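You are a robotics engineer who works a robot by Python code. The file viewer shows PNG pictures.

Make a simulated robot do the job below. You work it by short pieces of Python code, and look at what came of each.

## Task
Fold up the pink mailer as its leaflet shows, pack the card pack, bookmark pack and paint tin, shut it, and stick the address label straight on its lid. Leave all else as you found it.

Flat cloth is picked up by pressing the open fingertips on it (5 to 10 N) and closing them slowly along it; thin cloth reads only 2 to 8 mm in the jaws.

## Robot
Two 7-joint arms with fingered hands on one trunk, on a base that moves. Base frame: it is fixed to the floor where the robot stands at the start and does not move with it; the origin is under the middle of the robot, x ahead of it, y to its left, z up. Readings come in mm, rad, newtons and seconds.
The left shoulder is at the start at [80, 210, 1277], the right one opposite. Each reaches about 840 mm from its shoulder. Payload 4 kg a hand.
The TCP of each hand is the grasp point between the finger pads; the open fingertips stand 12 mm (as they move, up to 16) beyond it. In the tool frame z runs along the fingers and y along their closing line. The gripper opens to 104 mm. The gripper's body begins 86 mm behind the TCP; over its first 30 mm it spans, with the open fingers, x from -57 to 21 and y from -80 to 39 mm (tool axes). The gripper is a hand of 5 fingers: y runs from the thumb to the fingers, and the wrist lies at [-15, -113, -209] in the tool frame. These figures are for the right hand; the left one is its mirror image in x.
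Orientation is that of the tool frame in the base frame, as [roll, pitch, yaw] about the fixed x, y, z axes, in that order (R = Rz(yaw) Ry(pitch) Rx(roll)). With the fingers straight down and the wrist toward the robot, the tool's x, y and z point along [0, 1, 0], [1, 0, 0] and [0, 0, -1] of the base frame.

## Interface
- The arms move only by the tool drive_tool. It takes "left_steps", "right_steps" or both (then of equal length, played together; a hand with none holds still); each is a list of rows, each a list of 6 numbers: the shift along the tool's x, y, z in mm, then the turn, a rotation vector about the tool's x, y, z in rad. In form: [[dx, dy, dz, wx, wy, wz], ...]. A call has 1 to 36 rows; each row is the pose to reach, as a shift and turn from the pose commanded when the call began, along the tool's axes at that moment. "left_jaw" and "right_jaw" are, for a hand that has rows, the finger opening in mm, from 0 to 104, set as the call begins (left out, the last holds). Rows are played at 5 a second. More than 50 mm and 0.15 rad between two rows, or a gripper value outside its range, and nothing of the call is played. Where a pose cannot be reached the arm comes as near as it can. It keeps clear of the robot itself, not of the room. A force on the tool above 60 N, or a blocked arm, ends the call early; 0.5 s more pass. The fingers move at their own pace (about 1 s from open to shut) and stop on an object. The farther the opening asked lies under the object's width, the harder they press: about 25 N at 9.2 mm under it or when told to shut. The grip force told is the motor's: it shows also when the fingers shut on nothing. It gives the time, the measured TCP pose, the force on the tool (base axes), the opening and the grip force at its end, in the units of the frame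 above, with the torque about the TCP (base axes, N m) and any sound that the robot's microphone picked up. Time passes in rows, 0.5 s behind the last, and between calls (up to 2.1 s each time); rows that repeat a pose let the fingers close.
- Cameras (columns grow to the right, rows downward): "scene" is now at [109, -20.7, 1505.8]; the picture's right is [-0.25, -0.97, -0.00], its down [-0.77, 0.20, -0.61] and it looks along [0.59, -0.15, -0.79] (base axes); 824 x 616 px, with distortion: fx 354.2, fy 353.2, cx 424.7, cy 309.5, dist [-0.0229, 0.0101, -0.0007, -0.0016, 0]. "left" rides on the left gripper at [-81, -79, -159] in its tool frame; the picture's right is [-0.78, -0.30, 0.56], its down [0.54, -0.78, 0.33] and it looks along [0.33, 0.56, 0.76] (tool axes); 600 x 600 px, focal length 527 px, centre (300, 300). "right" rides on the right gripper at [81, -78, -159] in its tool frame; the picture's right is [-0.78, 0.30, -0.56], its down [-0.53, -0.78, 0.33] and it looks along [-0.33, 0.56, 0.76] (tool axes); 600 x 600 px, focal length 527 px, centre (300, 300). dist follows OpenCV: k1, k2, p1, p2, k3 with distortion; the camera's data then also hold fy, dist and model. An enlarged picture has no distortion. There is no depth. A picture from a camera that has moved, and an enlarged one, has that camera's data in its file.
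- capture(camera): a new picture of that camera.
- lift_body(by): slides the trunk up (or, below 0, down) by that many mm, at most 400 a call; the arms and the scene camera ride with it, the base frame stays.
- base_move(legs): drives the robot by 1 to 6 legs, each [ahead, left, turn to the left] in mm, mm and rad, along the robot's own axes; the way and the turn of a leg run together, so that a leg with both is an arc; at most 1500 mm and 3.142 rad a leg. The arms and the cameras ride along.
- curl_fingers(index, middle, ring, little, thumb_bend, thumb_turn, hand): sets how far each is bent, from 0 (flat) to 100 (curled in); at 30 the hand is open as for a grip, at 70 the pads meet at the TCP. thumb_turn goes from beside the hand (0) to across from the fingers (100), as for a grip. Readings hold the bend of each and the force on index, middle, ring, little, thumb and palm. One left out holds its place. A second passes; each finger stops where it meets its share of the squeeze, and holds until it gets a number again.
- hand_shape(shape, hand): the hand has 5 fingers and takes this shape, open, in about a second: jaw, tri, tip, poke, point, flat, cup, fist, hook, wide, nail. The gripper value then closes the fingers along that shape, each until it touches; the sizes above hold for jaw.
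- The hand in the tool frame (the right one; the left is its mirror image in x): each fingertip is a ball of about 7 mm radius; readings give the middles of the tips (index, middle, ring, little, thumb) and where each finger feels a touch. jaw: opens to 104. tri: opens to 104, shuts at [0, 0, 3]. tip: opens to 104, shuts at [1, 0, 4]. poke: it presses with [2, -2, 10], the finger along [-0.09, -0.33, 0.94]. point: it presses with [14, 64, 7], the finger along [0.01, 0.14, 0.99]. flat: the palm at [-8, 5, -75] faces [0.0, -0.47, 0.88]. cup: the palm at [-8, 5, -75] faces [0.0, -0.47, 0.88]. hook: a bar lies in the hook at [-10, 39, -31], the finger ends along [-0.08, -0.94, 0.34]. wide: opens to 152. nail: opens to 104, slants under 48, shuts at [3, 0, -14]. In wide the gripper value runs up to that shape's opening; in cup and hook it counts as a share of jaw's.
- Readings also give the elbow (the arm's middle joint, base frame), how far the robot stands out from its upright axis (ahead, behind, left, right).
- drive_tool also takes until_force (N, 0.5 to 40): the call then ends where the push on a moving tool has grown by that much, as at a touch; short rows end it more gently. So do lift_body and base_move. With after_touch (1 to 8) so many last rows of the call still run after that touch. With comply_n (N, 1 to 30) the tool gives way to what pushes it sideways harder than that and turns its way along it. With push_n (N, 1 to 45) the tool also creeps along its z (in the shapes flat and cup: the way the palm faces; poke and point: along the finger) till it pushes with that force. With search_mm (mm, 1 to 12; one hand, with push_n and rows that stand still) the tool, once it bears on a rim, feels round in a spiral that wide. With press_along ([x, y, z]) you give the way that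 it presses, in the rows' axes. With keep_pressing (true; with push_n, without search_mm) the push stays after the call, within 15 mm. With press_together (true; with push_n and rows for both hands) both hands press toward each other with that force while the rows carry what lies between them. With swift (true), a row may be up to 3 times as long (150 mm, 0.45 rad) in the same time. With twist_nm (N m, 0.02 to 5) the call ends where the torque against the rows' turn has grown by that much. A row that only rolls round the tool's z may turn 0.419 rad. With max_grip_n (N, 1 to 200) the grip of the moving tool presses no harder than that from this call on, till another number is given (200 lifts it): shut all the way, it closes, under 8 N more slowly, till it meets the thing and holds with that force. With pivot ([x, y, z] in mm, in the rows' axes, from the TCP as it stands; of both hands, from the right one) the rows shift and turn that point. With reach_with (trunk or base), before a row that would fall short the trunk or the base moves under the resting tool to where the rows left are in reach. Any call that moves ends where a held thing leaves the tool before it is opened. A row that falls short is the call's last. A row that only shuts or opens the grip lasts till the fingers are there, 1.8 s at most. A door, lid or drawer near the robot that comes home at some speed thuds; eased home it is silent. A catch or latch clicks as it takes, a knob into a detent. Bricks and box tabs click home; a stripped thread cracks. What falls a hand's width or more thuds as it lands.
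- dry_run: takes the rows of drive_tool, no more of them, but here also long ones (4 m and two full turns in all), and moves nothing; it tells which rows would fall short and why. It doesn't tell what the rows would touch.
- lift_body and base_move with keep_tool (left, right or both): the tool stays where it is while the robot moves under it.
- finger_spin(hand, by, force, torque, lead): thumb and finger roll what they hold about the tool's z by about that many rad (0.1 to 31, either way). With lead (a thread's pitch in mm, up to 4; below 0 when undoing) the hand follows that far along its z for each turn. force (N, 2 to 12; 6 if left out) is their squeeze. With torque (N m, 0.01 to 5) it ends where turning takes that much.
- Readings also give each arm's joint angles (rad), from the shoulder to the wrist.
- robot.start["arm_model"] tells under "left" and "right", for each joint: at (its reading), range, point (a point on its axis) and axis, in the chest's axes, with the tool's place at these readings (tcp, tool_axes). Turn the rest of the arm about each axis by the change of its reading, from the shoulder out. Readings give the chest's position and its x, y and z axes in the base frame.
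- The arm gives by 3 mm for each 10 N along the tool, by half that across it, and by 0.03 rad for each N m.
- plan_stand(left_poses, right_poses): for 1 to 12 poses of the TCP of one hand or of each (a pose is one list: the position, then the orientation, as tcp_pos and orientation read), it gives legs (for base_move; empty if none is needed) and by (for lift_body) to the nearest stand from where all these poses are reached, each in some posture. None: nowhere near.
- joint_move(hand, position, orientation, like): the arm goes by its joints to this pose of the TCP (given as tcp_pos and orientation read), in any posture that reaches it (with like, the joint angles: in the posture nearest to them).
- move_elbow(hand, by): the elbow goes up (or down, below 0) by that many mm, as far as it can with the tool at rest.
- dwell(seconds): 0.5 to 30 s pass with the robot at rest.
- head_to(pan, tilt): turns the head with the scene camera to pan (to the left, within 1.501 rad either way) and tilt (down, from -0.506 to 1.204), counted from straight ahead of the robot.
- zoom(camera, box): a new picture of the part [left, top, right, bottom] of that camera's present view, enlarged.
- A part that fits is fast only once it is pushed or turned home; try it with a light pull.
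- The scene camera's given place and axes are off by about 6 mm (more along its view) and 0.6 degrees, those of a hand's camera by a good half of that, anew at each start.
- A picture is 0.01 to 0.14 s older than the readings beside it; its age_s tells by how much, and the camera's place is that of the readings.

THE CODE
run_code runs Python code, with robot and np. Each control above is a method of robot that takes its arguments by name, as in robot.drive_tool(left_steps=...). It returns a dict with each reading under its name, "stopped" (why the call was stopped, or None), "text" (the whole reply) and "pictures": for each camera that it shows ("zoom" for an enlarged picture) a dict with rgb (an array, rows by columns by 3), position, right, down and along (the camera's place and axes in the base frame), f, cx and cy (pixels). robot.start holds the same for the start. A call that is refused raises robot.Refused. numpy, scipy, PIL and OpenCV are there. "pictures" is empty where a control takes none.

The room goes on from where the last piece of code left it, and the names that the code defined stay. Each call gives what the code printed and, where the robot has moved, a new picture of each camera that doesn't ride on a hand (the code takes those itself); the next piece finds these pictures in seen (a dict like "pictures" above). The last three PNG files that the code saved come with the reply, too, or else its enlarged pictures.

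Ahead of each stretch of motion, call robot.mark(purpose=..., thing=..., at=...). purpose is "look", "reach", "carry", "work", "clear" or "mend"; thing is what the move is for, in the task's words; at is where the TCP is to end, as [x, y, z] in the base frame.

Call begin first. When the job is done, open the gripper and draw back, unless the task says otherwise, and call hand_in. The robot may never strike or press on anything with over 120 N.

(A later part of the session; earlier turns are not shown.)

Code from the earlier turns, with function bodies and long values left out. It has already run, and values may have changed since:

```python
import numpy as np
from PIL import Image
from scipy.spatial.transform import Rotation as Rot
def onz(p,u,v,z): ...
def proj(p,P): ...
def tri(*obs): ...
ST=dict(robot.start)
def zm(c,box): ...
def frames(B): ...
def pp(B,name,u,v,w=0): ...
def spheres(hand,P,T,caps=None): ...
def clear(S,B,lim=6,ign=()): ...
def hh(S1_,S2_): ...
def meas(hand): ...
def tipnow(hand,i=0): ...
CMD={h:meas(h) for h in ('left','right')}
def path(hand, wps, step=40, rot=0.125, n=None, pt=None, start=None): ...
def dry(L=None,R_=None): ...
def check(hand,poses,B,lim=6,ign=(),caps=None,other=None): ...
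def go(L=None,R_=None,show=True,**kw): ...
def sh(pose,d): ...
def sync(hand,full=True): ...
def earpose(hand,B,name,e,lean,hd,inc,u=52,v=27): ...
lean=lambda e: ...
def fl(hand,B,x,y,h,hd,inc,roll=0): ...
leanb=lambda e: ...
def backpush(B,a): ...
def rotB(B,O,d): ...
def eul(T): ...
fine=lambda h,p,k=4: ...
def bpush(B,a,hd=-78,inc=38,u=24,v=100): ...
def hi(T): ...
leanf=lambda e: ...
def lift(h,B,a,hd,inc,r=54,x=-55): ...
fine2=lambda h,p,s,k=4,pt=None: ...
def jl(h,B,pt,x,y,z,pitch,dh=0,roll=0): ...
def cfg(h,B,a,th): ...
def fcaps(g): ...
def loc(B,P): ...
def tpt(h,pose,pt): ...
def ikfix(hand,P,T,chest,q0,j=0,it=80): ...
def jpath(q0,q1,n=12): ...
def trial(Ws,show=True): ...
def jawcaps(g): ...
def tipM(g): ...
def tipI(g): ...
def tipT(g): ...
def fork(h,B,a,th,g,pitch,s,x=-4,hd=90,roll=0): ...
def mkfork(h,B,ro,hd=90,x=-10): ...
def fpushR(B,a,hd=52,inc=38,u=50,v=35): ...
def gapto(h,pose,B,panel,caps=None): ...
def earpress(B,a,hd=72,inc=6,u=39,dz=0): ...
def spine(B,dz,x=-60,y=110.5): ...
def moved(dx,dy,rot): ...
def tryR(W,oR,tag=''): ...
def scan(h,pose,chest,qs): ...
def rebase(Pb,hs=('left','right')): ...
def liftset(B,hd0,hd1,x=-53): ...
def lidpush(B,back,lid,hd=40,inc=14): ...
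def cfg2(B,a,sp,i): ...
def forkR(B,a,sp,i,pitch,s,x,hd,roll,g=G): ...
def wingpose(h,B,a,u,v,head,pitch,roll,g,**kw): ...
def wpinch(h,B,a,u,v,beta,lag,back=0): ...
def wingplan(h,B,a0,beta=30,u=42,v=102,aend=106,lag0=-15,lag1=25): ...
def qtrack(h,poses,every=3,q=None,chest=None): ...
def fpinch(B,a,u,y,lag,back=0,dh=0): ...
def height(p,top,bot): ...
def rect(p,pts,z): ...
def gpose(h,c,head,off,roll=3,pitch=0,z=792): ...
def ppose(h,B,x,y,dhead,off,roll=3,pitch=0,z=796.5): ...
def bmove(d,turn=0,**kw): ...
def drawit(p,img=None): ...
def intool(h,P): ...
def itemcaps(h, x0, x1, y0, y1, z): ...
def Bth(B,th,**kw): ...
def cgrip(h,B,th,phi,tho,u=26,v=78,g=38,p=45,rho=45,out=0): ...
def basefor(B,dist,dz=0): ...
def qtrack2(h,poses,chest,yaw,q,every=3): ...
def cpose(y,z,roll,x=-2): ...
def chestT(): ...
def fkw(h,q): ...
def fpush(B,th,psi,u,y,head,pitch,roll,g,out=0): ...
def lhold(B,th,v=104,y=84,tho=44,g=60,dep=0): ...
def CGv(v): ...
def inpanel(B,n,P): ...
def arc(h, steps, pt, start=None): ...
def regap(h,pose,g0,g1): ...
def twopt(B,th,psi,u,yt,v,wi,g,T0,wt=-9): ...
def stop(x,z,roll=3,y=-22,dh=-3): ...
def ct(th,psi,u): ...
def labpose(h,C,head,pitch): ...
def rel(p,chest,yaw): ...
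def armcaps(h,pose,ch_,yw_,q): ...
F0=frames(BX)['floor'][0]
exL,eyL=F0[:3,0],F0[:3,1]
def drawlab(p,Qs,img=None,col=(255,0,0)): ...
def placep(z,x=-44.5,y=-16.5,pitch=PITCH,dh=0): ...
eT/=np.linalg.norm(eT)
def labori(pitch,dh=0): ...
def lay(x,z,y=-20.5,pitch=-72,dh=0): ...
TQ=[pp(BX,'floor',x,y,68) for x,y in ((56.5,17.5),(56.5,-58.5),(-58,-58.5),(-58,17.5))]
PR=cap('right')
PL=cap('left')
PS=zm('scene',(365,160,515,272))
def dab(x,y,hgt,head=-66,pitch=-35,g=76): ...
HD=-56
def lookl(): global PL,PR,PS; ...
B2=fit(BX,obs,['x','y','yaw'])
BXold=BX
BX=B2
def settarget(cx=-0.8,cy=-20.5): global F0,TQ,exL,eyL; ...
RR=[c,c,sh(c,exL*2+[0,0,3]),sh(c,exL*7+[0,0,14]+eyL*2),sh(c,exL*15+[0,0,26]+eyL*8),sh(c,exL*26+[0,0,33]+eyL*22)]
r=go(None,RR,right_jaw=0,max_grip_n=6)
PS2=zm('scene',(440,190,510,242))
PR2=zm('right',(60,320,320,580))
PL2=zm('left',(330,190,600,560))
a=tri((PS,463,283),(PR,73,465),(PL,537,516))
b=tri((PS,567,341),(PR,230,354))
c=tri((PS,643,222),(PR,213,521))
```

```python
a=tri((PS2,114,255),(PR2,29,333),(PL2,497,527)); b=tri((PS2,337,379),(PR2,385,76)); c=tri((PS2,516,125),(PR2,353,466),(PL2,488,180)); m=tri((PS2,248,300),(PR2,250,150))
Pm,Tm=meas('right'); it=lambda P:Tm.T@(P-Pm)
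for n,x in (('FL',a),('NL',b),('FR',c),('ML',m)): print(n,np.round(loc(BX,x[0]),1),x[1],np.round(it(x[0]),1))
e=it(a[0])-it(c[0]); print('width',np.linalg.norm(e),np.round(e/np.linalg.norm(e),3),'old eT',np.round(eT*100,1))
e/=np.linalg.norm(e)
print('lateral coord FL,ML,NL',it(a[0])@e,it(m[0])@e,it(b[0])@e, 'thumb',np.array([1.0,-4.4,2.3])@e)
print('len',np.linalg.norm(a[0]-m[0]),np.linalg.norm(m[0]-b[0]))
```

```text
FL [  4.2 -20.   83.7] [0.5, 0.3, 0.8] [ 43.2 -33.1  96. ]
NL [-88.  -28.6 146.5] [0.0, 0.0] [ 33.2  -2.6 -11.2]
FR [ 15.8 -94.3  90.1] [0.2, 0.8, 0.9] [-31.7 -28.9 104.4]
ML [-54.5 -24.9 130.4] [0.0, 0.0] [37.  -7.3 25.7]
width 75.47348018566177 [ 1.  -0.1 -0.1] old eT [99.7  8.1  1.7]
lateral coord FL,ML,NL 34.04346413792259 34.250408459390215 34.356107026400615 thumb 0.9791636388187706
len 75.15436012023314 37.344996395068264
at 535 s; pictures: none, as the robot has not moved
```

```python
eT=e.copy(); PIN=np.array([1.0,-4.4,2.3])-4.7*eT
def labori(pitch,dh=0):
    yw=BX['yaw']+dh
    # label frame in the tool: lateral eT, along dT, normal nT
    dT=np.array([0,0,1.])-eT*eT[2]; dT/=np.linalg.norm(dT); nT=np.cross(dT,eT)
    s=np.radians(90+pitch); Rz=Rot.from_euler('z',yw,degrees=True).as_matrix()
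    d=Rz@[np.cos(s),0,-np.sin(s)]; l=Rz@[0,1,0]; n=np.cross(d,l)
    return np.array([l,n,d]).T@np.array([eT,nT,dT])
T=labori(-72); print(np.round(T,3),np.degrees(Rot.from_matrix(T@CMD['right'][1].T).as_rotvec()))
print('far edge from pin',np.round(F0[:3,:3].T@(T@((it(a[0])+it(c[0]))/2-PIN)),1))
Y0=-20.5
LAY=[lay(-28,136,Y0),lay(-28.5,126,Y0),lay(-32.5,119,Y0),lay(-36.5,111,Y0),lay(-40,103,Y0),lay(-43,96,Y0)]
ch=np.array(ST['chest position'])
TH=np.array([-0.8,-20.4,3.4])
def peel(x,z,pitch,y=Y0+4.7):
    T=labori(pitch); return pp(BX,'floor',x,y,z)-T@TH,T
for pit in (-72,-50,-30,-15,0):
    p=peel(-48,82,pit); o=armcaps('right',p,ch,-6.1,ST['right_joint angles'])
    print(pit,np.round(o[0],2),np.round(o[1],1),clear(spheres('right',*p,jawcaps(24)),BX,8),[hh(spheres('left',*dab(x,-18,0,hd),jawcaps(76)),spheres('right',*p,jawcaps(24))) for x,hd in ((20,-56),(28,-56),(20,-70))])
for hd in (-56,-63,-70):
  for x,y in ((48,-20),(20,-18),(48,-50),(48,10),(-48,-50)):
    p=dab(x,y,0,hd); o=armcaps('left',p,ch,-6.1,ST['left_joint angles']); print(hd,x,y,np.round(o[0],2),np.round(o[1],1),hh(spheres('left',*p,jawcaps(76)),spheres('right',*LAY[-1],jawcaps(0))),clear(spheres('left',*p,jawcaps(76)),BX,8))
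```

```text
[[ 0.   0.3  1. ]
 [ 1.  -0.  -0. ]
 [ 0.   1.  -0.3]] [ 5.2  0.  -9. ]
far edge from pin [ 85.1   0.  -55.3]
-72 [ 0.8  0.5 -1.7  1.4 -1.8 -1.   2.2] 0.0 {('thumb', 'front'): 4.1, ('ttip', 'lid'): 5.5, ('thumb', 'lid'): 3.5, ('ttip', 'flap'): 7.8, ('thumb', 'flap'): 5.8} [(19, 'thumb', 'tip'), (26, 'thumb', 'tip'), (24, 'thumb', 'tip')]
-50 [ 0.7  0.2 -1.2  1.6 -1.1 -0.5  1.2] 0.0 {('ttip', 'lid'): 7.8} [(3, 'thumb', 'fing'), (10, 'thumb', 'fing'), (10, 'thumb', 'fing')]
-30 [ 0.6  0.6 -1.3  1.6 -0.3 -1.   0.9] 0.0 {('ttip', 'lid'): 7.8} [(-8, 'thumb', 'fing'), (-2, 'thumb', 'fing'), (-1, 'thumb', 'fing')]
-15 [ 0.5  0.9 -1.4  1.6  0.2 -1.2  0.9] 0.0 {('ttip', 'lid'): 7.7} [(-13, 'thumb', 'fing'), (-10, 'thumb', 'fing'), (-9, 'thumb', 'fing')]
0 [ 0.4  1.2 -1.4  1.4  0.6 -1.3  0.8] 0.0 {('tip', 'lid'): 6.3, ('ttip', 'lid'): 7.6} [(-20, 'thumb', 'palm'), (-15, 'thumb', 'fing'), (-12, 'thumb', 'fing')]
-56 48 -20 [-0.1  0.9 -0.5  0.8  1.3 -0.6 -1. ] 0.0 (41, 'cam', 'palm') {('ttip', 'lid'): -0.4}
-56 20 -18 [ 0.   0.8 -0.6  0.9  1.2 -0.6 -0.8] 0.0 (22, 'thumb', 'fing') {('ttip', 'lid'): 0.2}
-56 48 -50 [-0.1  0.9 -0.5  0.7  1.3 -0.5 -1. ] 0.0 (24, 'cam', 'palm') {('ttip', 'lid'): -0.4}
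-56 48 10 [ 0.   0.8 -0.5  0.8  1.3 -0.6 -1. ] 0.0 (59, 'thumb', 'fing') {('ttip', 'lid'): -0.4}
-56 -48 -50 [ 0.   0.7 -0.7  1.2  0.9 -0.5 -0.5] 0.0 (-18, 'thumb', 'fing') {('ttip', 'lid'): 1.7}
-63 48 -20 [-0.1  0.9 -0.4  0.6  1.4 -0.7 -1.2] 0.0 (51, 'thumb', 'fing') {('ttip', 'lid'): -0.4}
-63 20 -18 [-0.   0.8 -0.5  0.8  1.4 -0.7 -1.1] 0.0 (25, 'thumb', 'fing') {('ttip', 'lid'): 0.2}
-63 48 -50 [-0.2  1.  -0.3  0.5  1.4 -0.7 -1.3] 0.0 (35, 'cam', 'palm') {('ttip', 'lid'): -0.4}
-63 48 10 [ 0.   0.9 -0.4  0.7  1.4 -0.8 -1.2] 0.0 (62, 'thumb', 'fing') {('ttip', 'lid'): -0.4}
-63 -48 -50 [ 0.   0.7 -0.7  1.1  1.2 -0.6 -0.8] 0.0 (-18, 'thumb', 'fing') {('ttip', 'lid'): 1.7}
-70 48 -20 [-0.1  1.  -0.3  0.5  1.5 -0.9 -1.4] 0.0 (55, 'thumb', 'fing') {('ttip', 'lid'): -0.4}
-70 20 -18 [-0.1  0.9 -0.4  0.7  1.5 -0.8 -1.3] 0.0 (29, 'thumb', 'fing') {('ttip', 'lid'): 0.2}
-70 48 -50 [-0.2  1.1 -0.2  0.3  1.5 -0.8 -1.5] 0.0 (46, 'cam', 'fing') {('ttip', 'lid'): -0.4}
-70 48 10 [-0.   1.  -0.3  0.6  1.5 -0.9 -1.4] 0.0 (66, 'thumb', 'tip') {('ttip', 'lid'): -0.4}
-70 -48 -50 [-0.   0.8 -0.6  1.   1.3 -0.7 -1. ] 0.0 (-18, 'thumb', 'fing') {('ttip', 'lid'): 1.7}
at 535 s; pictures: none, as the robot has not moved
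```

```python
CMD['left']=meas('left'); sync('left')
RR=path('right',[lay(-40,143,Y0-9),LAY[0]],n=5,pt=PIN)+LAY[1:]
Lw=[dab(64,-18,14,HD),dab(62,-17,30,HD),dab(59,-16,38,HD),dab(56,-16,40,HD),dab(53,-16,39,HD),dab(50,-16,35,HD),dab(48,-16,29,HD),dab(46,-16,23,HD),dab(45,-16,17,HD),dab(45,-16,12,HD)]
print(len(RR),len(Lw)); check('left',Lw,BX,lim=8,caps=jawcaps(76),other=[p+(jawcaps(0),) for p in RR]); check('right',RR,BX,lim=8,caps=jawcaps(0)); dry(Lw,RR)
for p in RR: print(np.round(loc(BX,p[0]+p[1]@PIN),1),np.round(loc(BX,p[0]+p[1]@np.array([5.75,-31,100.2])),1))
```

```text
sync left [-1.8  0.1 -4.3] 0.004
10 10
left 10 rows; near: {} ('other hand', (38, 'thumb', 'fing', 5))
right 10 rows; near: {} 
every row is in reach
left fingertips at the last pose, as now bent (base frame): [[739.0, -478.0, 923.0], [753.0, -468.0, 923.0], [766.0, -458.0, 927.0], [773.0, -443.0, 938.0], [701.0, -411.0, 870.0]]
right fingertips at the last pose, as now bent (base frame): [[617.0, -414.0, 884.0], [617.0, -431.0, 885.0], [612.0, -447.0, 883.0], [600.0, -462.0, 889.0], [612.0, -419.0, 874.0]]
[-65.5 -55.8 144. ] [ 18.9 -49.6  88. ]
[-57.3 -46.3 143.8] [ 27.4 -42.3  88.1]
[-48.4 -37.2 143.5] [ 36.6 -35.3  88. ]
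[-38.9 -28.5 142.8] [ 46.2 -28.5  87.5]
[-28.  -20.5 136. ] [ 57.1 -20.5  80.7]
[-28.5 -20.5 126. ] [ 56.6 -20.5  70.7]
[-32.5 -20.5 119. ] [ 52.6 -20.5  63.7]
[-36.5 -20.5 111. ] [ 48.6 -20.5  55.7]
[-40.  -20.5 103. ] [ 45.1 -20.5  47.7]
[-43.  -20.5  96. ] [ 42.1 -20.5  40.7]
at 535 s; pictures: scene
```

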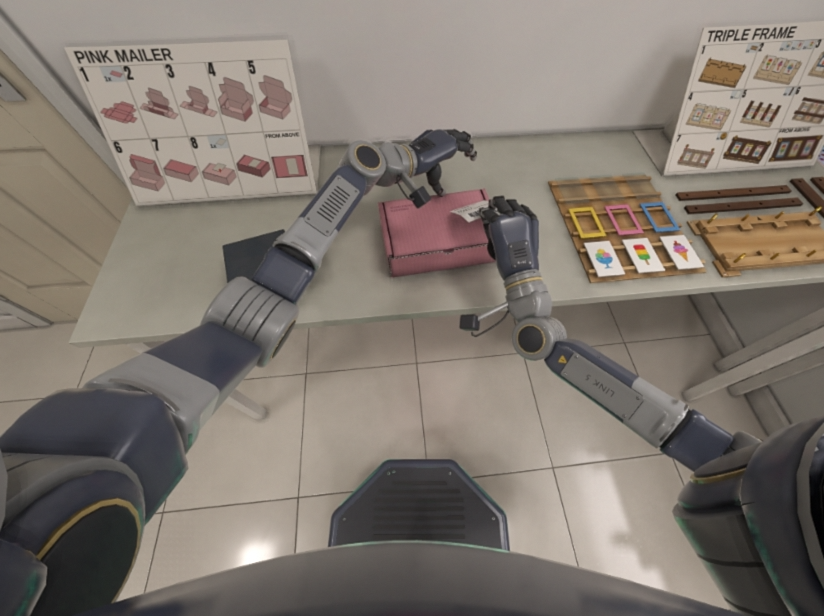

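```python
robot.mark(purpose='mend',thing='address label',at=list(map(float,RR[-1][0])))
r=go(Lw,RR)
lookl()
print('pin',np.round(loc(BX,meas('right')[0]+meas('right')[1]@PIN),1),'Lthumb',np.round(loc(BX,tipnow('left',4)),1))
```

```text
t 537.9 stopped: None
left [723.0, -441.9, 899.4] [2.532, 0.002, 0.59] F [-0.6, -0.2, -0.5] gap 74.4 ff [0.1, 0.1, 0.0, 0.0, 0.0, 0.0]
right [612.1, -421.2, 881.5] [1.883, -0.023, 1.533] F [0.0, -0.7, -0.3] gap 0.0 ff [3.9, 1.0, 0.0, 0.0, 4.0, 0.0]
  > right_touch: [[4.3, -3.8, 2.3], [-12.8, -3.7, 3.2], -, -, [0.7, -3.8, 3.2]]
  > left joints allow a turn about the tool's z of: [0.698, -0.175]
  > right joints allow a turn about the tool's z of: [5.411, -5.411]
  left tip [ 740.1 -478.8  922.2] err 1.6 q [0.01, 0.89, -0.58, 0.85, 1.29, -0.59, -0.91]
  right tip [ 615.3 -415.9  881.7] err 2.7 q [0.81, 0.42, -1.7, 1.35, -1.81, -0.93, 2.23]
pin [-43.8 -21.4  93.6] Lthumb [ 45.5 -15.2  88.8]
at 538 s; pictures: scene, z2.png, z1.png
```

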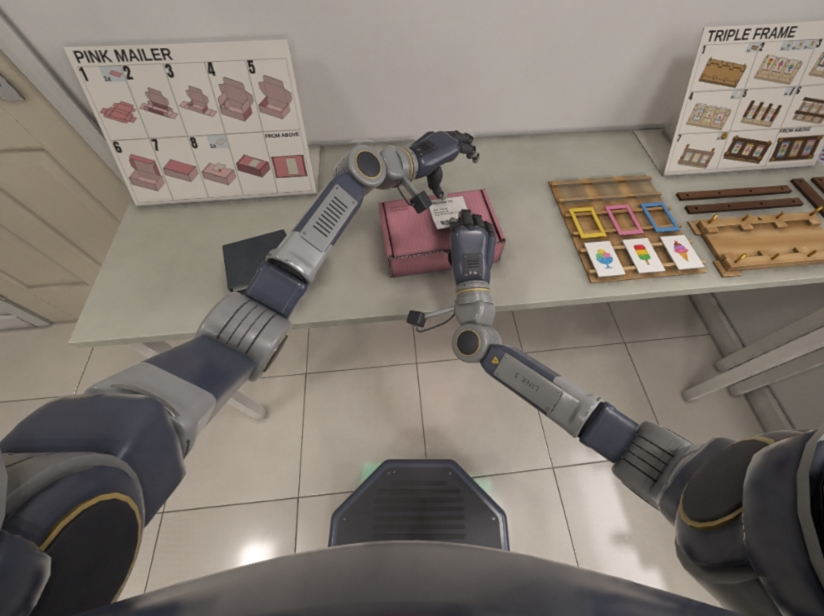

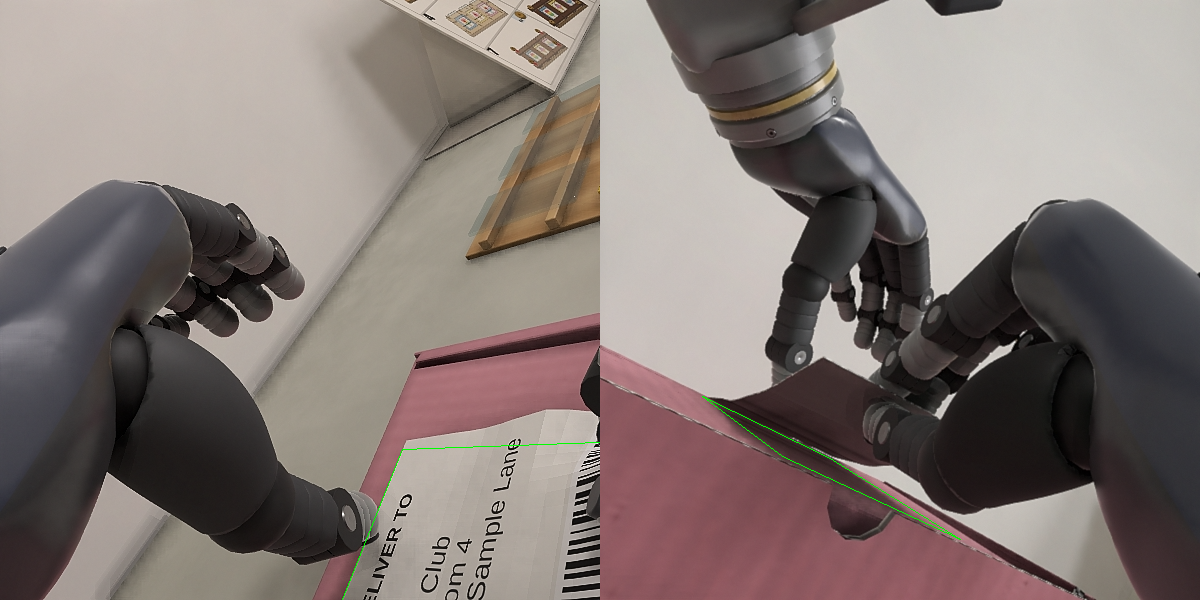

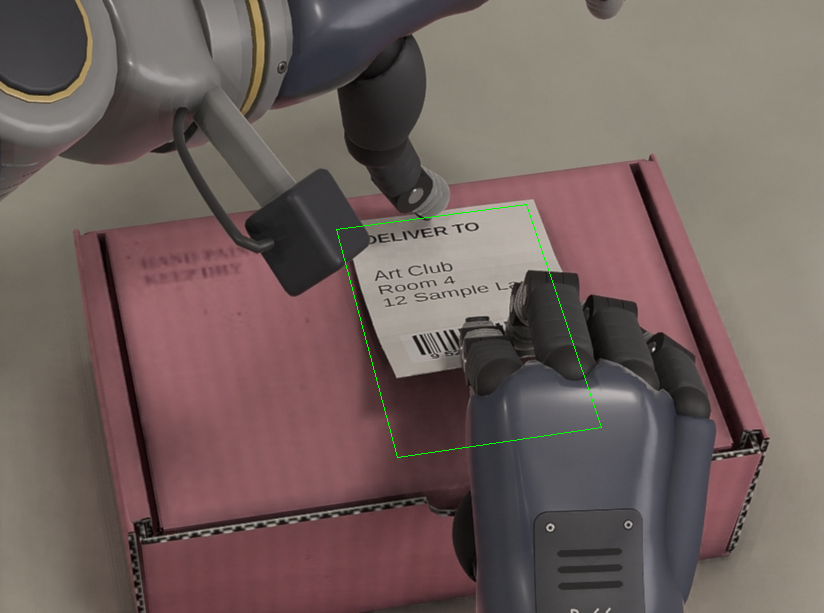

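```python
PS2=zm('scene',(420,188,480,233)); Image.fromarray(PS2['rgb']).save('z1.png')
PL2=zm('left',(300,300,600,600)); Image.fromarray(PL2['rgb']).save('z2.png')
PR2=zm('right',(80,330,340,590)); Image.fromarray(PR2['rgb']).save('z3.png')
for n,(u,v) in (('far a',(362,220)),('FR',(534,199)),('lid BL',(104,234)),('lid BR',(630,165))): print(n,np.round(loc(BX,onz(PS,u,v,783+69.3)),1))
for n,(u,v) in (('FR',(406,441)),('far b',(343,599))): print(n,np.round(loc(BX,onz(PL,u,v,783+69.3)),1))
b=tri((PS,398,378),(PR,224,358)); print('NL',np.round(loc(BX,b[0]),1),b[1])
```

```text
far a [59.3  6.6 69.3]
FR [ 58.3 -62.1  69.3]
lid BL [ 70.  106.2  69.3]
lid BR [  70.  -104.4   69.3]
FR [ 55.8 -62.1  69.3]
far b [56.   1.6 69.3]
NL [-49.9  16.8  98.7] [0.1, 0.1]
at 538 s; pictures: z1.png, z2.png, z3.png
```

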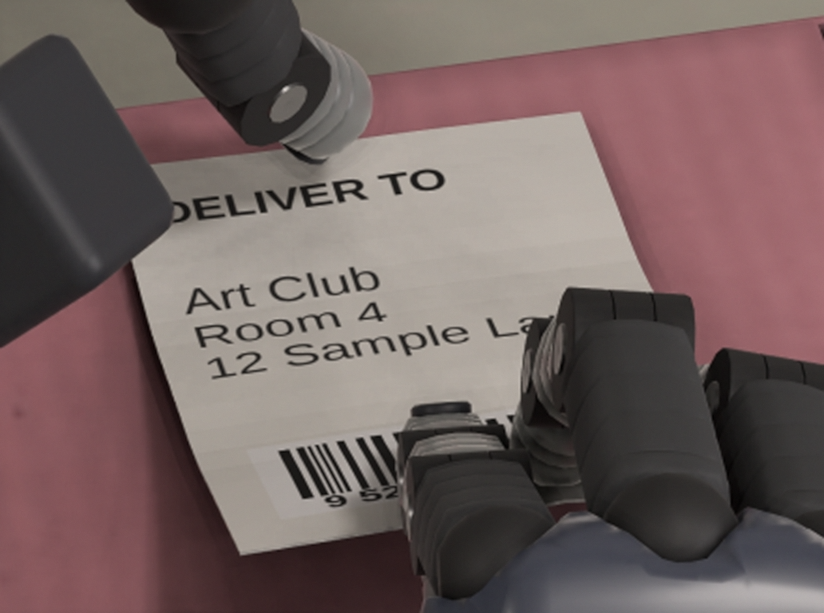

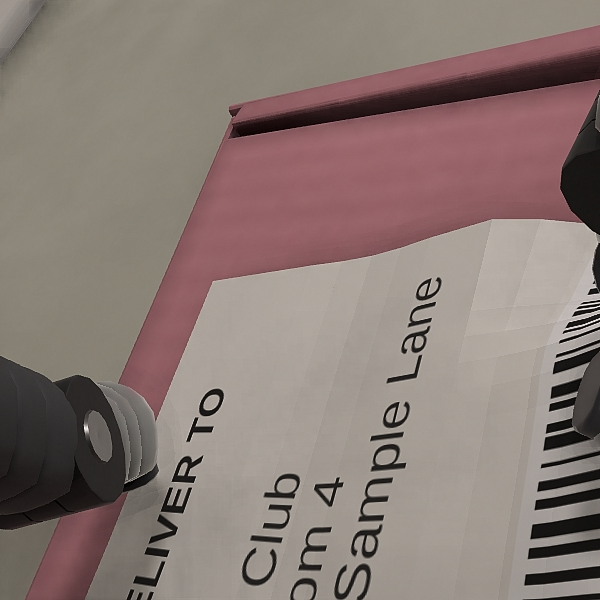

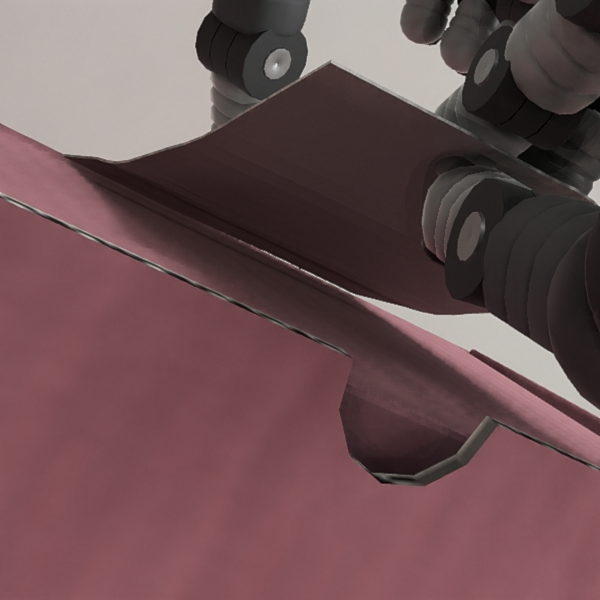

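```python
def ang(p,a,b,z=69.3):
    A=loc(BX,onz(p,*a,783+z)); B_=loc(BX,onz(p,*b,783+z)); d=B_-A
    return round(float((np.degrees(np.arctan2(d[1],d[0]))+45)%90-45),2),np.round(A[:2],1),np.round(B_[:2],1)
print('PS far',ang(PS2,(152,163),(581,112)),'lid',ang(PS2,(118,108),(818,17)))
print('PL far',ang(PL2,(213,281),(87,599)),'lid',ang(PL2,(231,139),(24,599)))
print('PL side',ang(PL2,(213,281),(368,257)),'lid',ang(PL2,(238,136),(599,80)))
print('PS side',ang(PS2,(581,112),(640,262)))
```

```text
PS far (-1.04, array([59.4,  6.9]), array([ 58.2, -61.9])) lid (-0.08, array([72.4,  9.8]), array([  72.2, -104.5]))
PL far (0.03, array([ 55.7, -62.3]), array([55.7,  1.7])) lid (-1.25, array([  67.2, -103.9]), array([69.6,  4. ]))
PL side (5.4, array([ 55.7, -62.3]), array([ 21.9, -65.5])) lid (-2.06, array([  65.4, -104.5]), array([ -14. , -101.6]))
PS side (1.66, array([ 58.2, -61.9]), array([ 24.5, -62.9]))
at 538 s; pictures: none, as the robot has not moved
```

```python
c=CMD['left']
robot.mark(purpose='work',thing='address label',at=list(map(float,c[0]+[0,0,-13])))
d=-exL*2-eyL*1.5
r=go([sh(c,d*0.6+[0,0,-7])]+[sh(c,d+[0,0,-12])]*5,None,push_n=12,press_along=list(map(float,c[1].T@[0,0,-1])),keep_pressing=True)
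print(np.round(loc(BX,tipnow('left',4)),1))
lookl()
```

```text
t 539.5 stopped: None
left [720.2, -442.4, 888.5] [2.537, 0.002, 0.594] F [-1.1, 2.4, 12.5] gap 76.3 ff [0.1, 0.1, 0.1, 0.0, 12.6, 0.1]
right [611.9, -420.8, 881.9] [1.884, -0.021, 1.53] F [2.4, -0.3, 0.3] gap 0.0 ff [3.5, 0.8, 0.0, 0.0, 4.2, 0.0]
  > left_mean force: [-2.97, 3.54, 13.89]
  > left_still pressing with: 12
  > left_touch: [-, -, -, -, [-4.1, -50.7, 11.2]]
  > right_mean force: [2.17, -0.3, -0.85]
  > right_touch: [[4.5, -4.0, 3.0], [-12.5, -2.7, 2.5], -, -, [1.0, -4.8, 2.7]]
  > left joints allow a turn about the tool's z of: [0.698, -0.175]
  left tip [ 737.5 -479.3  911.1] err 1.2 q [-0.0, 0.88, -0.57, 0.82, 1.31, -0.58, -0.95]
[ 43.7 -17.   77.3]
at 540 s; pictures: scene, z2.png, z1.png
```

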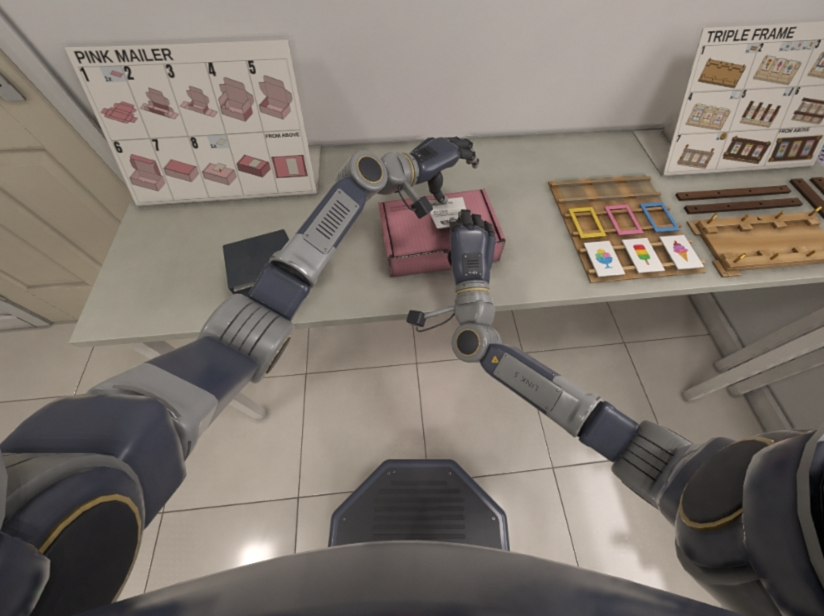

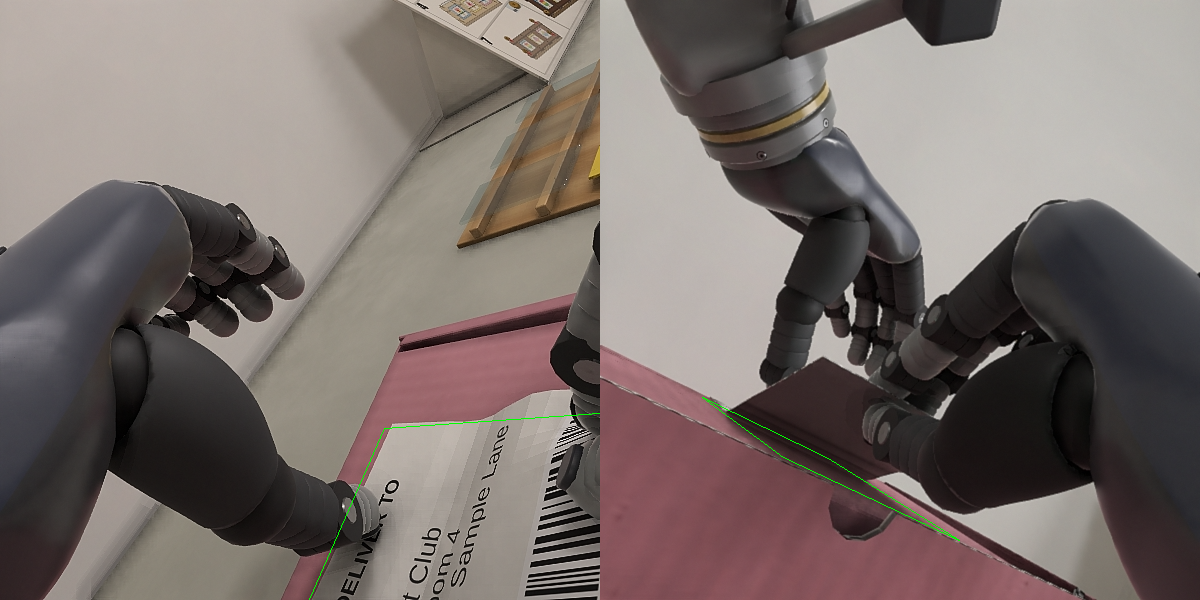

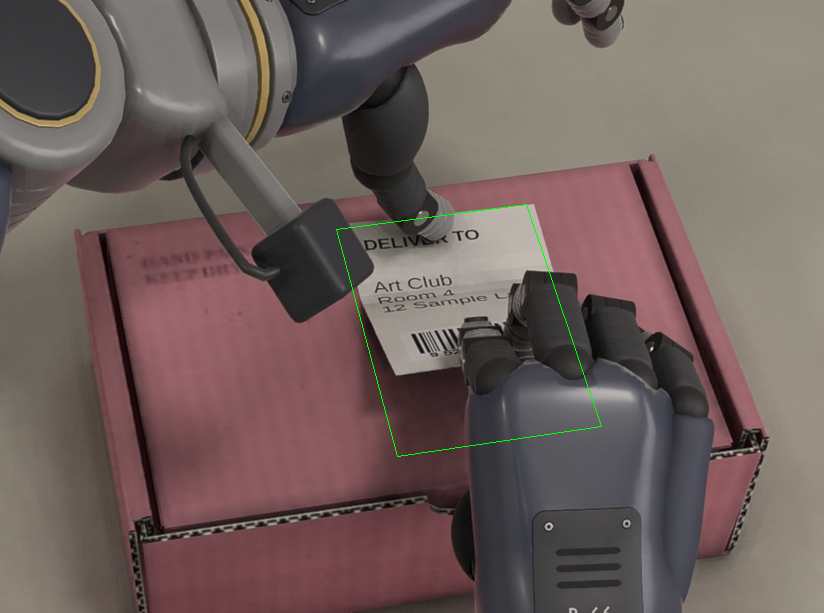

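```python
PS2=zm('scene',(420,188,480,233)); Image.fromarray(PS2['rgb']).save('z1.png')
PL2=zm('left',(300,300,600,600)); Image.fromarray(PL2['rgb']).save('z2.png')
PR2=zm('right',(80,330,340,590)); Image.fromarray(PR2['rgb']).save('z3.png')
print(np.round(loc(BX,tipnow('right',4)),1),np.round(loc(BX,CMD['right'][0]+CMD['right'][1]@np.array(ST['right_fingertips'][4])),1),ST['right_fingertips'])
```

```text
[-46.  -17.5  88.2] [-45.  -17.1  90.2] [[5.4, 1.0, 2.8], [-11.2, 3.4, 3.8], [-27.4, 0.0, -0.9], [-41.6, 2.9, -13.2], [-0.6, -10.5, 2.3]]
at 540 s; pictures: z1.png, z2.png, z3.png
```

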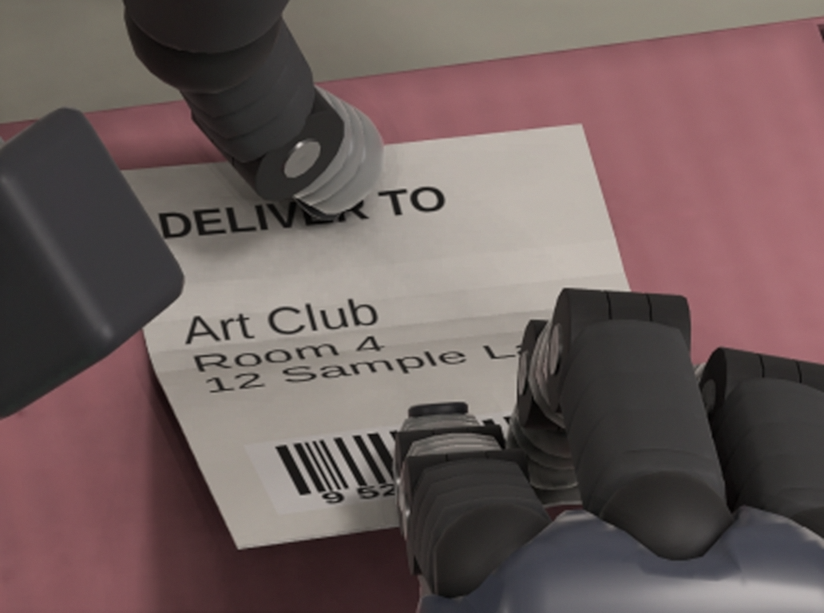

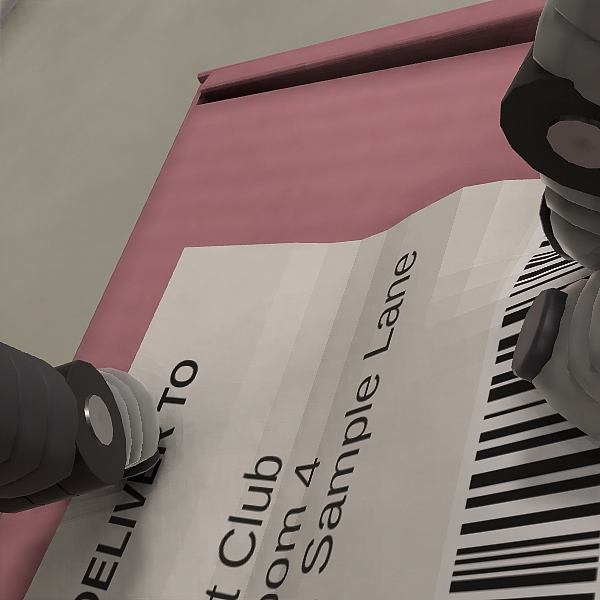

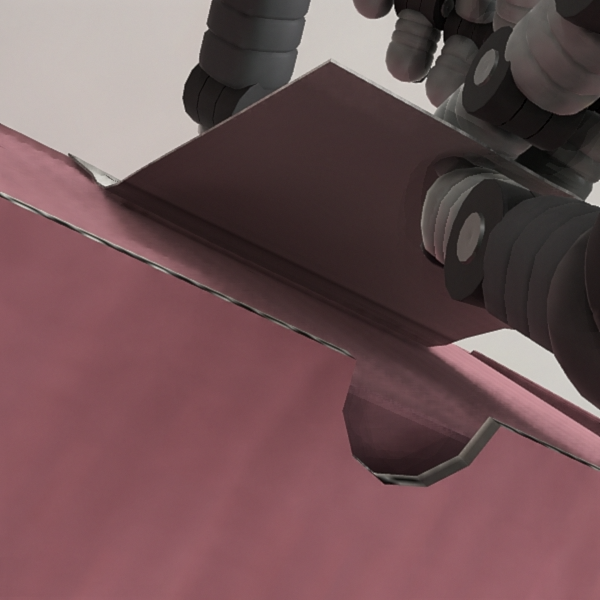

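```python
print('PS far',ang(PS2,(120,171),(582,124)),'lid',ang(PS2,(0,123),(818,17)))
print('PL far',ang(PL2,(185,248),(30,599)),'lid',ang(PL2,(197,105),(0,510)))
print('PL side',ang(PL2,(185,248),(322,243)),'lid',ang(PL2,(203,104),(531,43)))
print('PS side',ang(PS2,(582,124),(622,258)))
Yt=-17.1
def peel(x,z,pitch,y=Yt):
    T=labori(pitch); return pp(BX,'floor',x,y,z)-T@TH,T
c=CMD['right']; print('thumb at jaw22 if hand still',np.round(loc(BX,c[0]+c[1]@TH),1))
PE=[peel(-45.5,84,-72),peel(-44.5,85,-66),peel(-44,85.5,-59),peel(-44,85.5,-52),peel(-44,85.5,-45),peel(-44.5,85,-38),peel(-45,84.5,-31),peel(-46,84,-25)]
Lp=(CMD['left'][0]+[0,0,2],CMD['left'][1])
check('right',PE,BX,lim=10,caps=jawcaps(24),other=meas('left')+(jawcaps(76),)); dry(None,PE)
```

```text
PS far (-2.37, array([58.6, 12.3]), array([ 55.5, -61.4])) lid (-0.08, array([72.5, 28.9]), array([  72.3, -104.7]))
PL far (-1.11, array([ 52.4, -59.8]), array([53.7,  8.5])) lid (-1.34, array([  67.2, -102.2]), array([69.5, -4.2]))
PL side (-3.0, array([ 52.4, -59.8]), array([ 21.4, -58.2])) lid (-1.86, array([  65.4, -102.2]), array([ -8.5, -99.8]))
PS side (-2.07, array([ 55.5, -61.4]), array([ 25.8, -60.4]))
thumb at jaw22 if hand still [-47.  -16.8  80.4]
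right 8 rows; near: {('thumb', 'front'): (6.9, 0), ('ttip', 'lid'): (7.4, 0), ('thumb', 'lid'): (5.4, 0), ('thumb', 'flap'): (8.2, 0)} ('other hand', (6, 'fing', 'thumb', 7))
every row is in reach
right fingertips at the last pose, as now bent (base frame): [[630.0, -414.0, 876.0], [632.0, -430.0, 877.0], [628.0, -446.0, 881.0], [624.0, -460.0, 895.0], [620.0, -419.0, 873.0]]
at 540 s; pictures: scene
```

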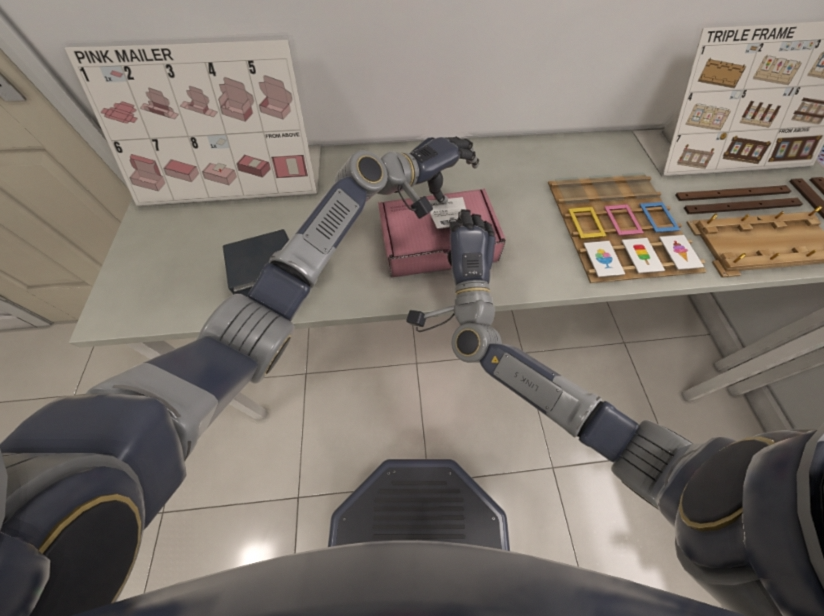

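```python
robot.mark(purpose='clear',thing='address label',at=list(map(float,PE[-1][0])))
r=go(None,PE,right_jaw=22,until_force=6)
print(r['stopped'],np.round(loc(BX,tipnow('right',4)),1),np.round(loc(BX,tipnow('left',4)),1),ST['right_fingertips'][4])
lookl()
```

```text
t 541.6 stopped: None
left [721.4, -444.7, 889.0] [2.533, 0.0, 0.59] F [-0.1, 1.0, 12.3] gap 77.1 ff [0.0, 0.0, 0.0, 0.0, 11.8, 0.0]
right [627.8, -418.3, 878.1] [2.7, 0.077, 1.557] F [-0.2, -1.0, 0.7] gap 26.1 ff [0.2, 0.0, 0.0, 0.1, 0.6, 0.1]
  > left_still pressing with: 12
  > left_touch: [-, -, -, -, [-4.4, -52.0, 10.5]]
  > right_touch: [-, -, -, -, [-0.7, -20.0, -5.9]]
  > right joints allow a turn about the tool's z of: [2.618, -3.665]
  right tip [ 646.6 -412.   880.7] err 1.1 q [0.5, 0.7, -1.28, 1.62, -0.15, -1.07, 0.87]
None [-49.1 -16.5  81.9] [ 44.4 -17.8  76. ] [-1.3, -23.9, 3.5]
at 542 s; pictures: scene, z2.png, z1.png
```

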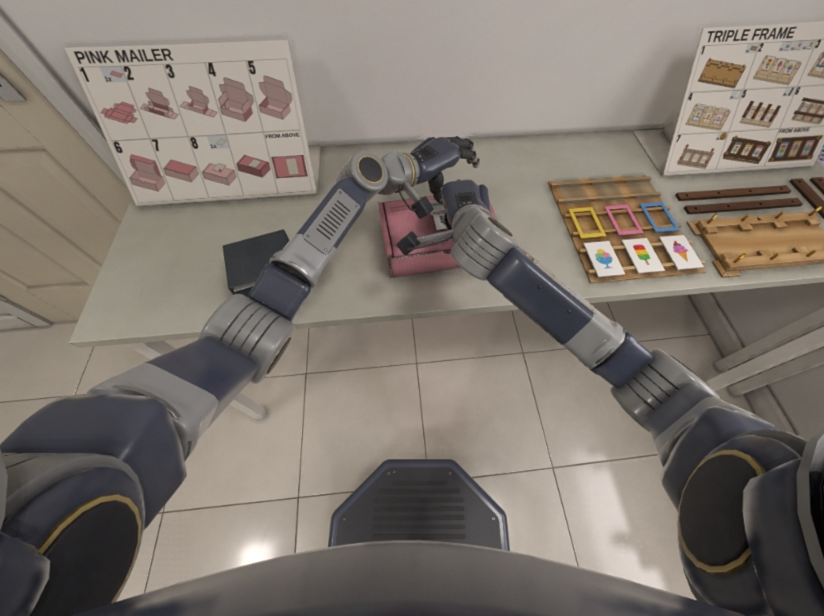

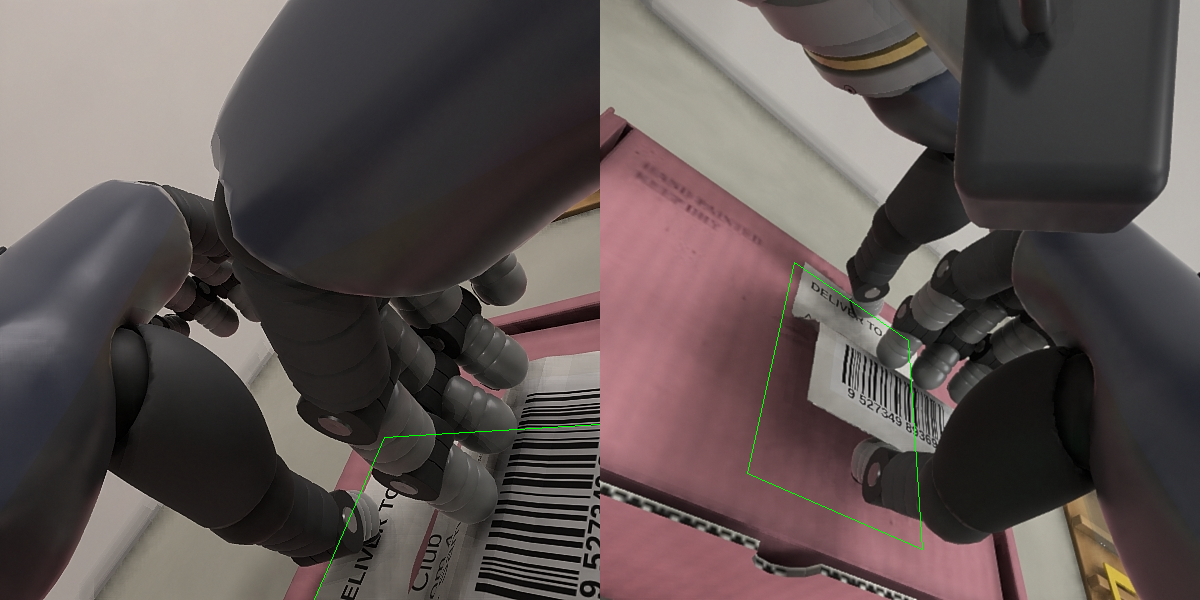

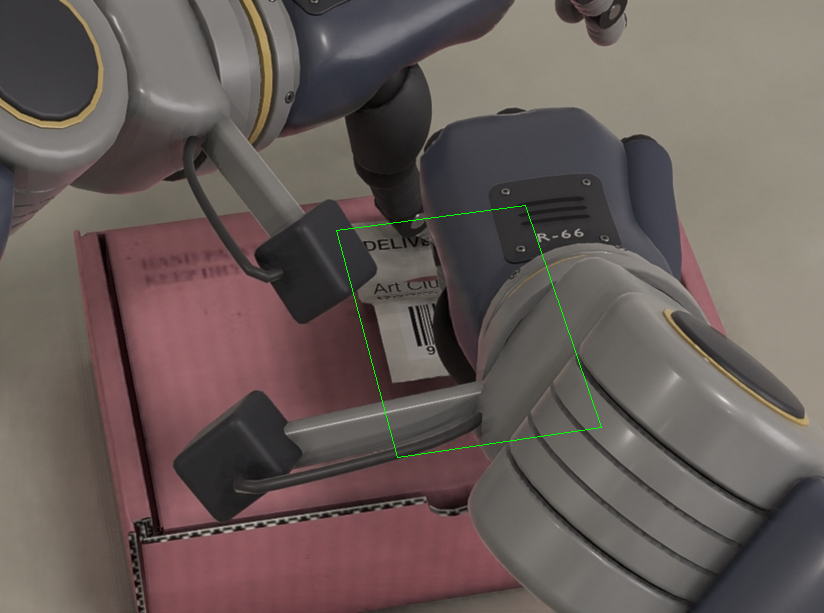

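```python
PR2=zm('right',(160,240,400,500)); Image.fromarray(PR2['rgb']).save('z1.png')
PL2=zm('left',(330,330,600,600)); Image.fromarray(PL2['rgb']).save('z2.png')
PS2=zm('scene',(415,188,475,245)); Image.fromarray(PS2['rgb']).save('z3.png')
b=tri((PS,391,381),(PR,208,400)); m=tri((PS,376,305),(PR,218,323)); h=tri((PS,359,298),(PR,192,316))
for n,x in (('NL',b),('ML',m),('H',h)): print(n,np.round(loc(BX,x[0]),1),x[1])
print(np.round(loc(BX,meas('right')[0]+meas('right')[1]@np.array(ST['right_touch'][4])),1))
```

```text
NL [-51.1  19.3  99. ] [0.0, 0.0]
ML [-10.   16.1  94.3] [0.2, 0.2]
H [13.4 16.4 74.1] [0.8, 0.8]
[-49.4 -15.1  91.9]
at 542 s; pictures: z1.png, z2.png, z3.png
```

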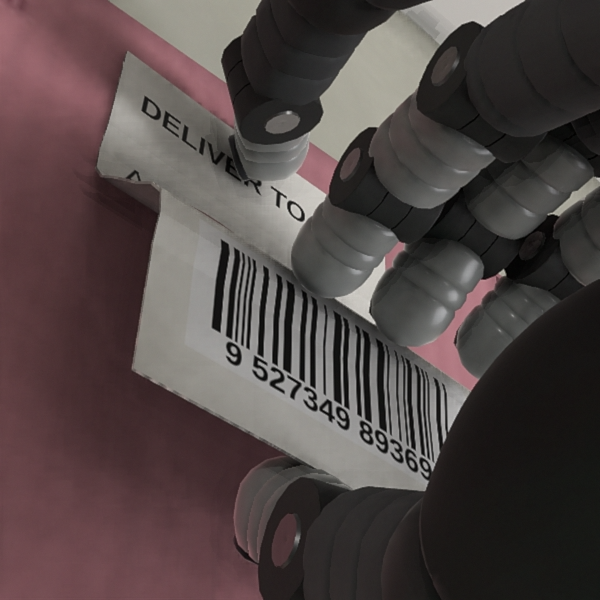

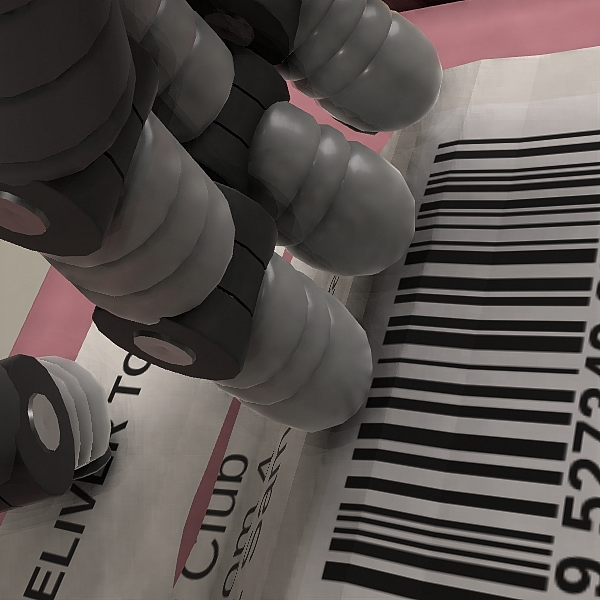

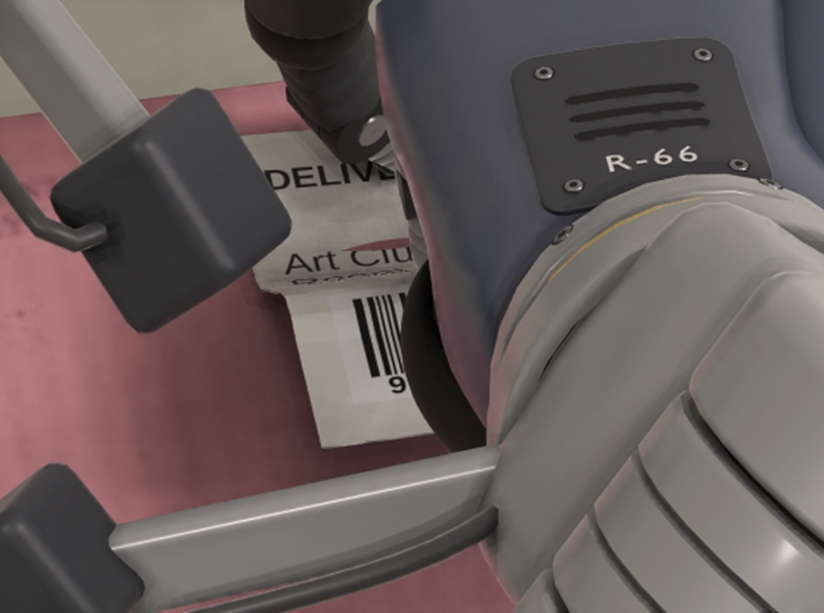

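```python
c=CMD['right']
RR=[sh(c,-exL*d+[0,0,-min(2,d/3)]) for d in (3,6,8,10,12,14,16,18,20)]
robot.mark(purpose='clear',thing='address label',at=list(map(float,RR[-1][0])))
r=go(None,RR,until_force=5)
print(r['stopped'],np.round(loc(BX,tipnow('right',4)),1),np.round(loc(BX,tipnow('left',4)),1),ST['right_fingertips'][4])
lookl()
```

```text
t 543.2 stopped: stopped in row 6 (right hand): the held thing left the tool; the commanded pose is now the measured one
left [722.1, -442.0, 885.5] [2.534, 0.001, 0.589] F [-0.5, 2.6, 11.6] gap 74.0 ff [0.0, 0.1, 0.0, 0.1, 10.1, 0.0]
right [618.0, -419.5, 877.1] [2.7, 0.076, 1.559] F [0.5, 0.6, 0.4] gap 19.4 ff [0.0, 0.0, 0.0, 0.1, 0.0, 0.0]
  > left_still pressing with: 12
  > left_touch: [-, -, -, -, [-5.4, -48.4, 10.4]]
  > right joints allow a turn about the tool's z of: [2.793, -3.84]
  > stopped in row 6 (right hand): the held thing left the tool; the commanded pose is now the measured one
  right tip [ 636.8 -413.2  879.7] err 10.2 q [0.53, 0.66, -1.3, 1.66, -0.18, -1.08, 0.86]
stopped in row 6 (right hand): the held thing left the tool; the commanded pose is now the measured one [-56.3 -15.7  82.3] [ 44.8 -17.3  74.9] [0.0, -21.0, 3.2]
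at 543 s; pictures: scene, z2.png, z1.png
```

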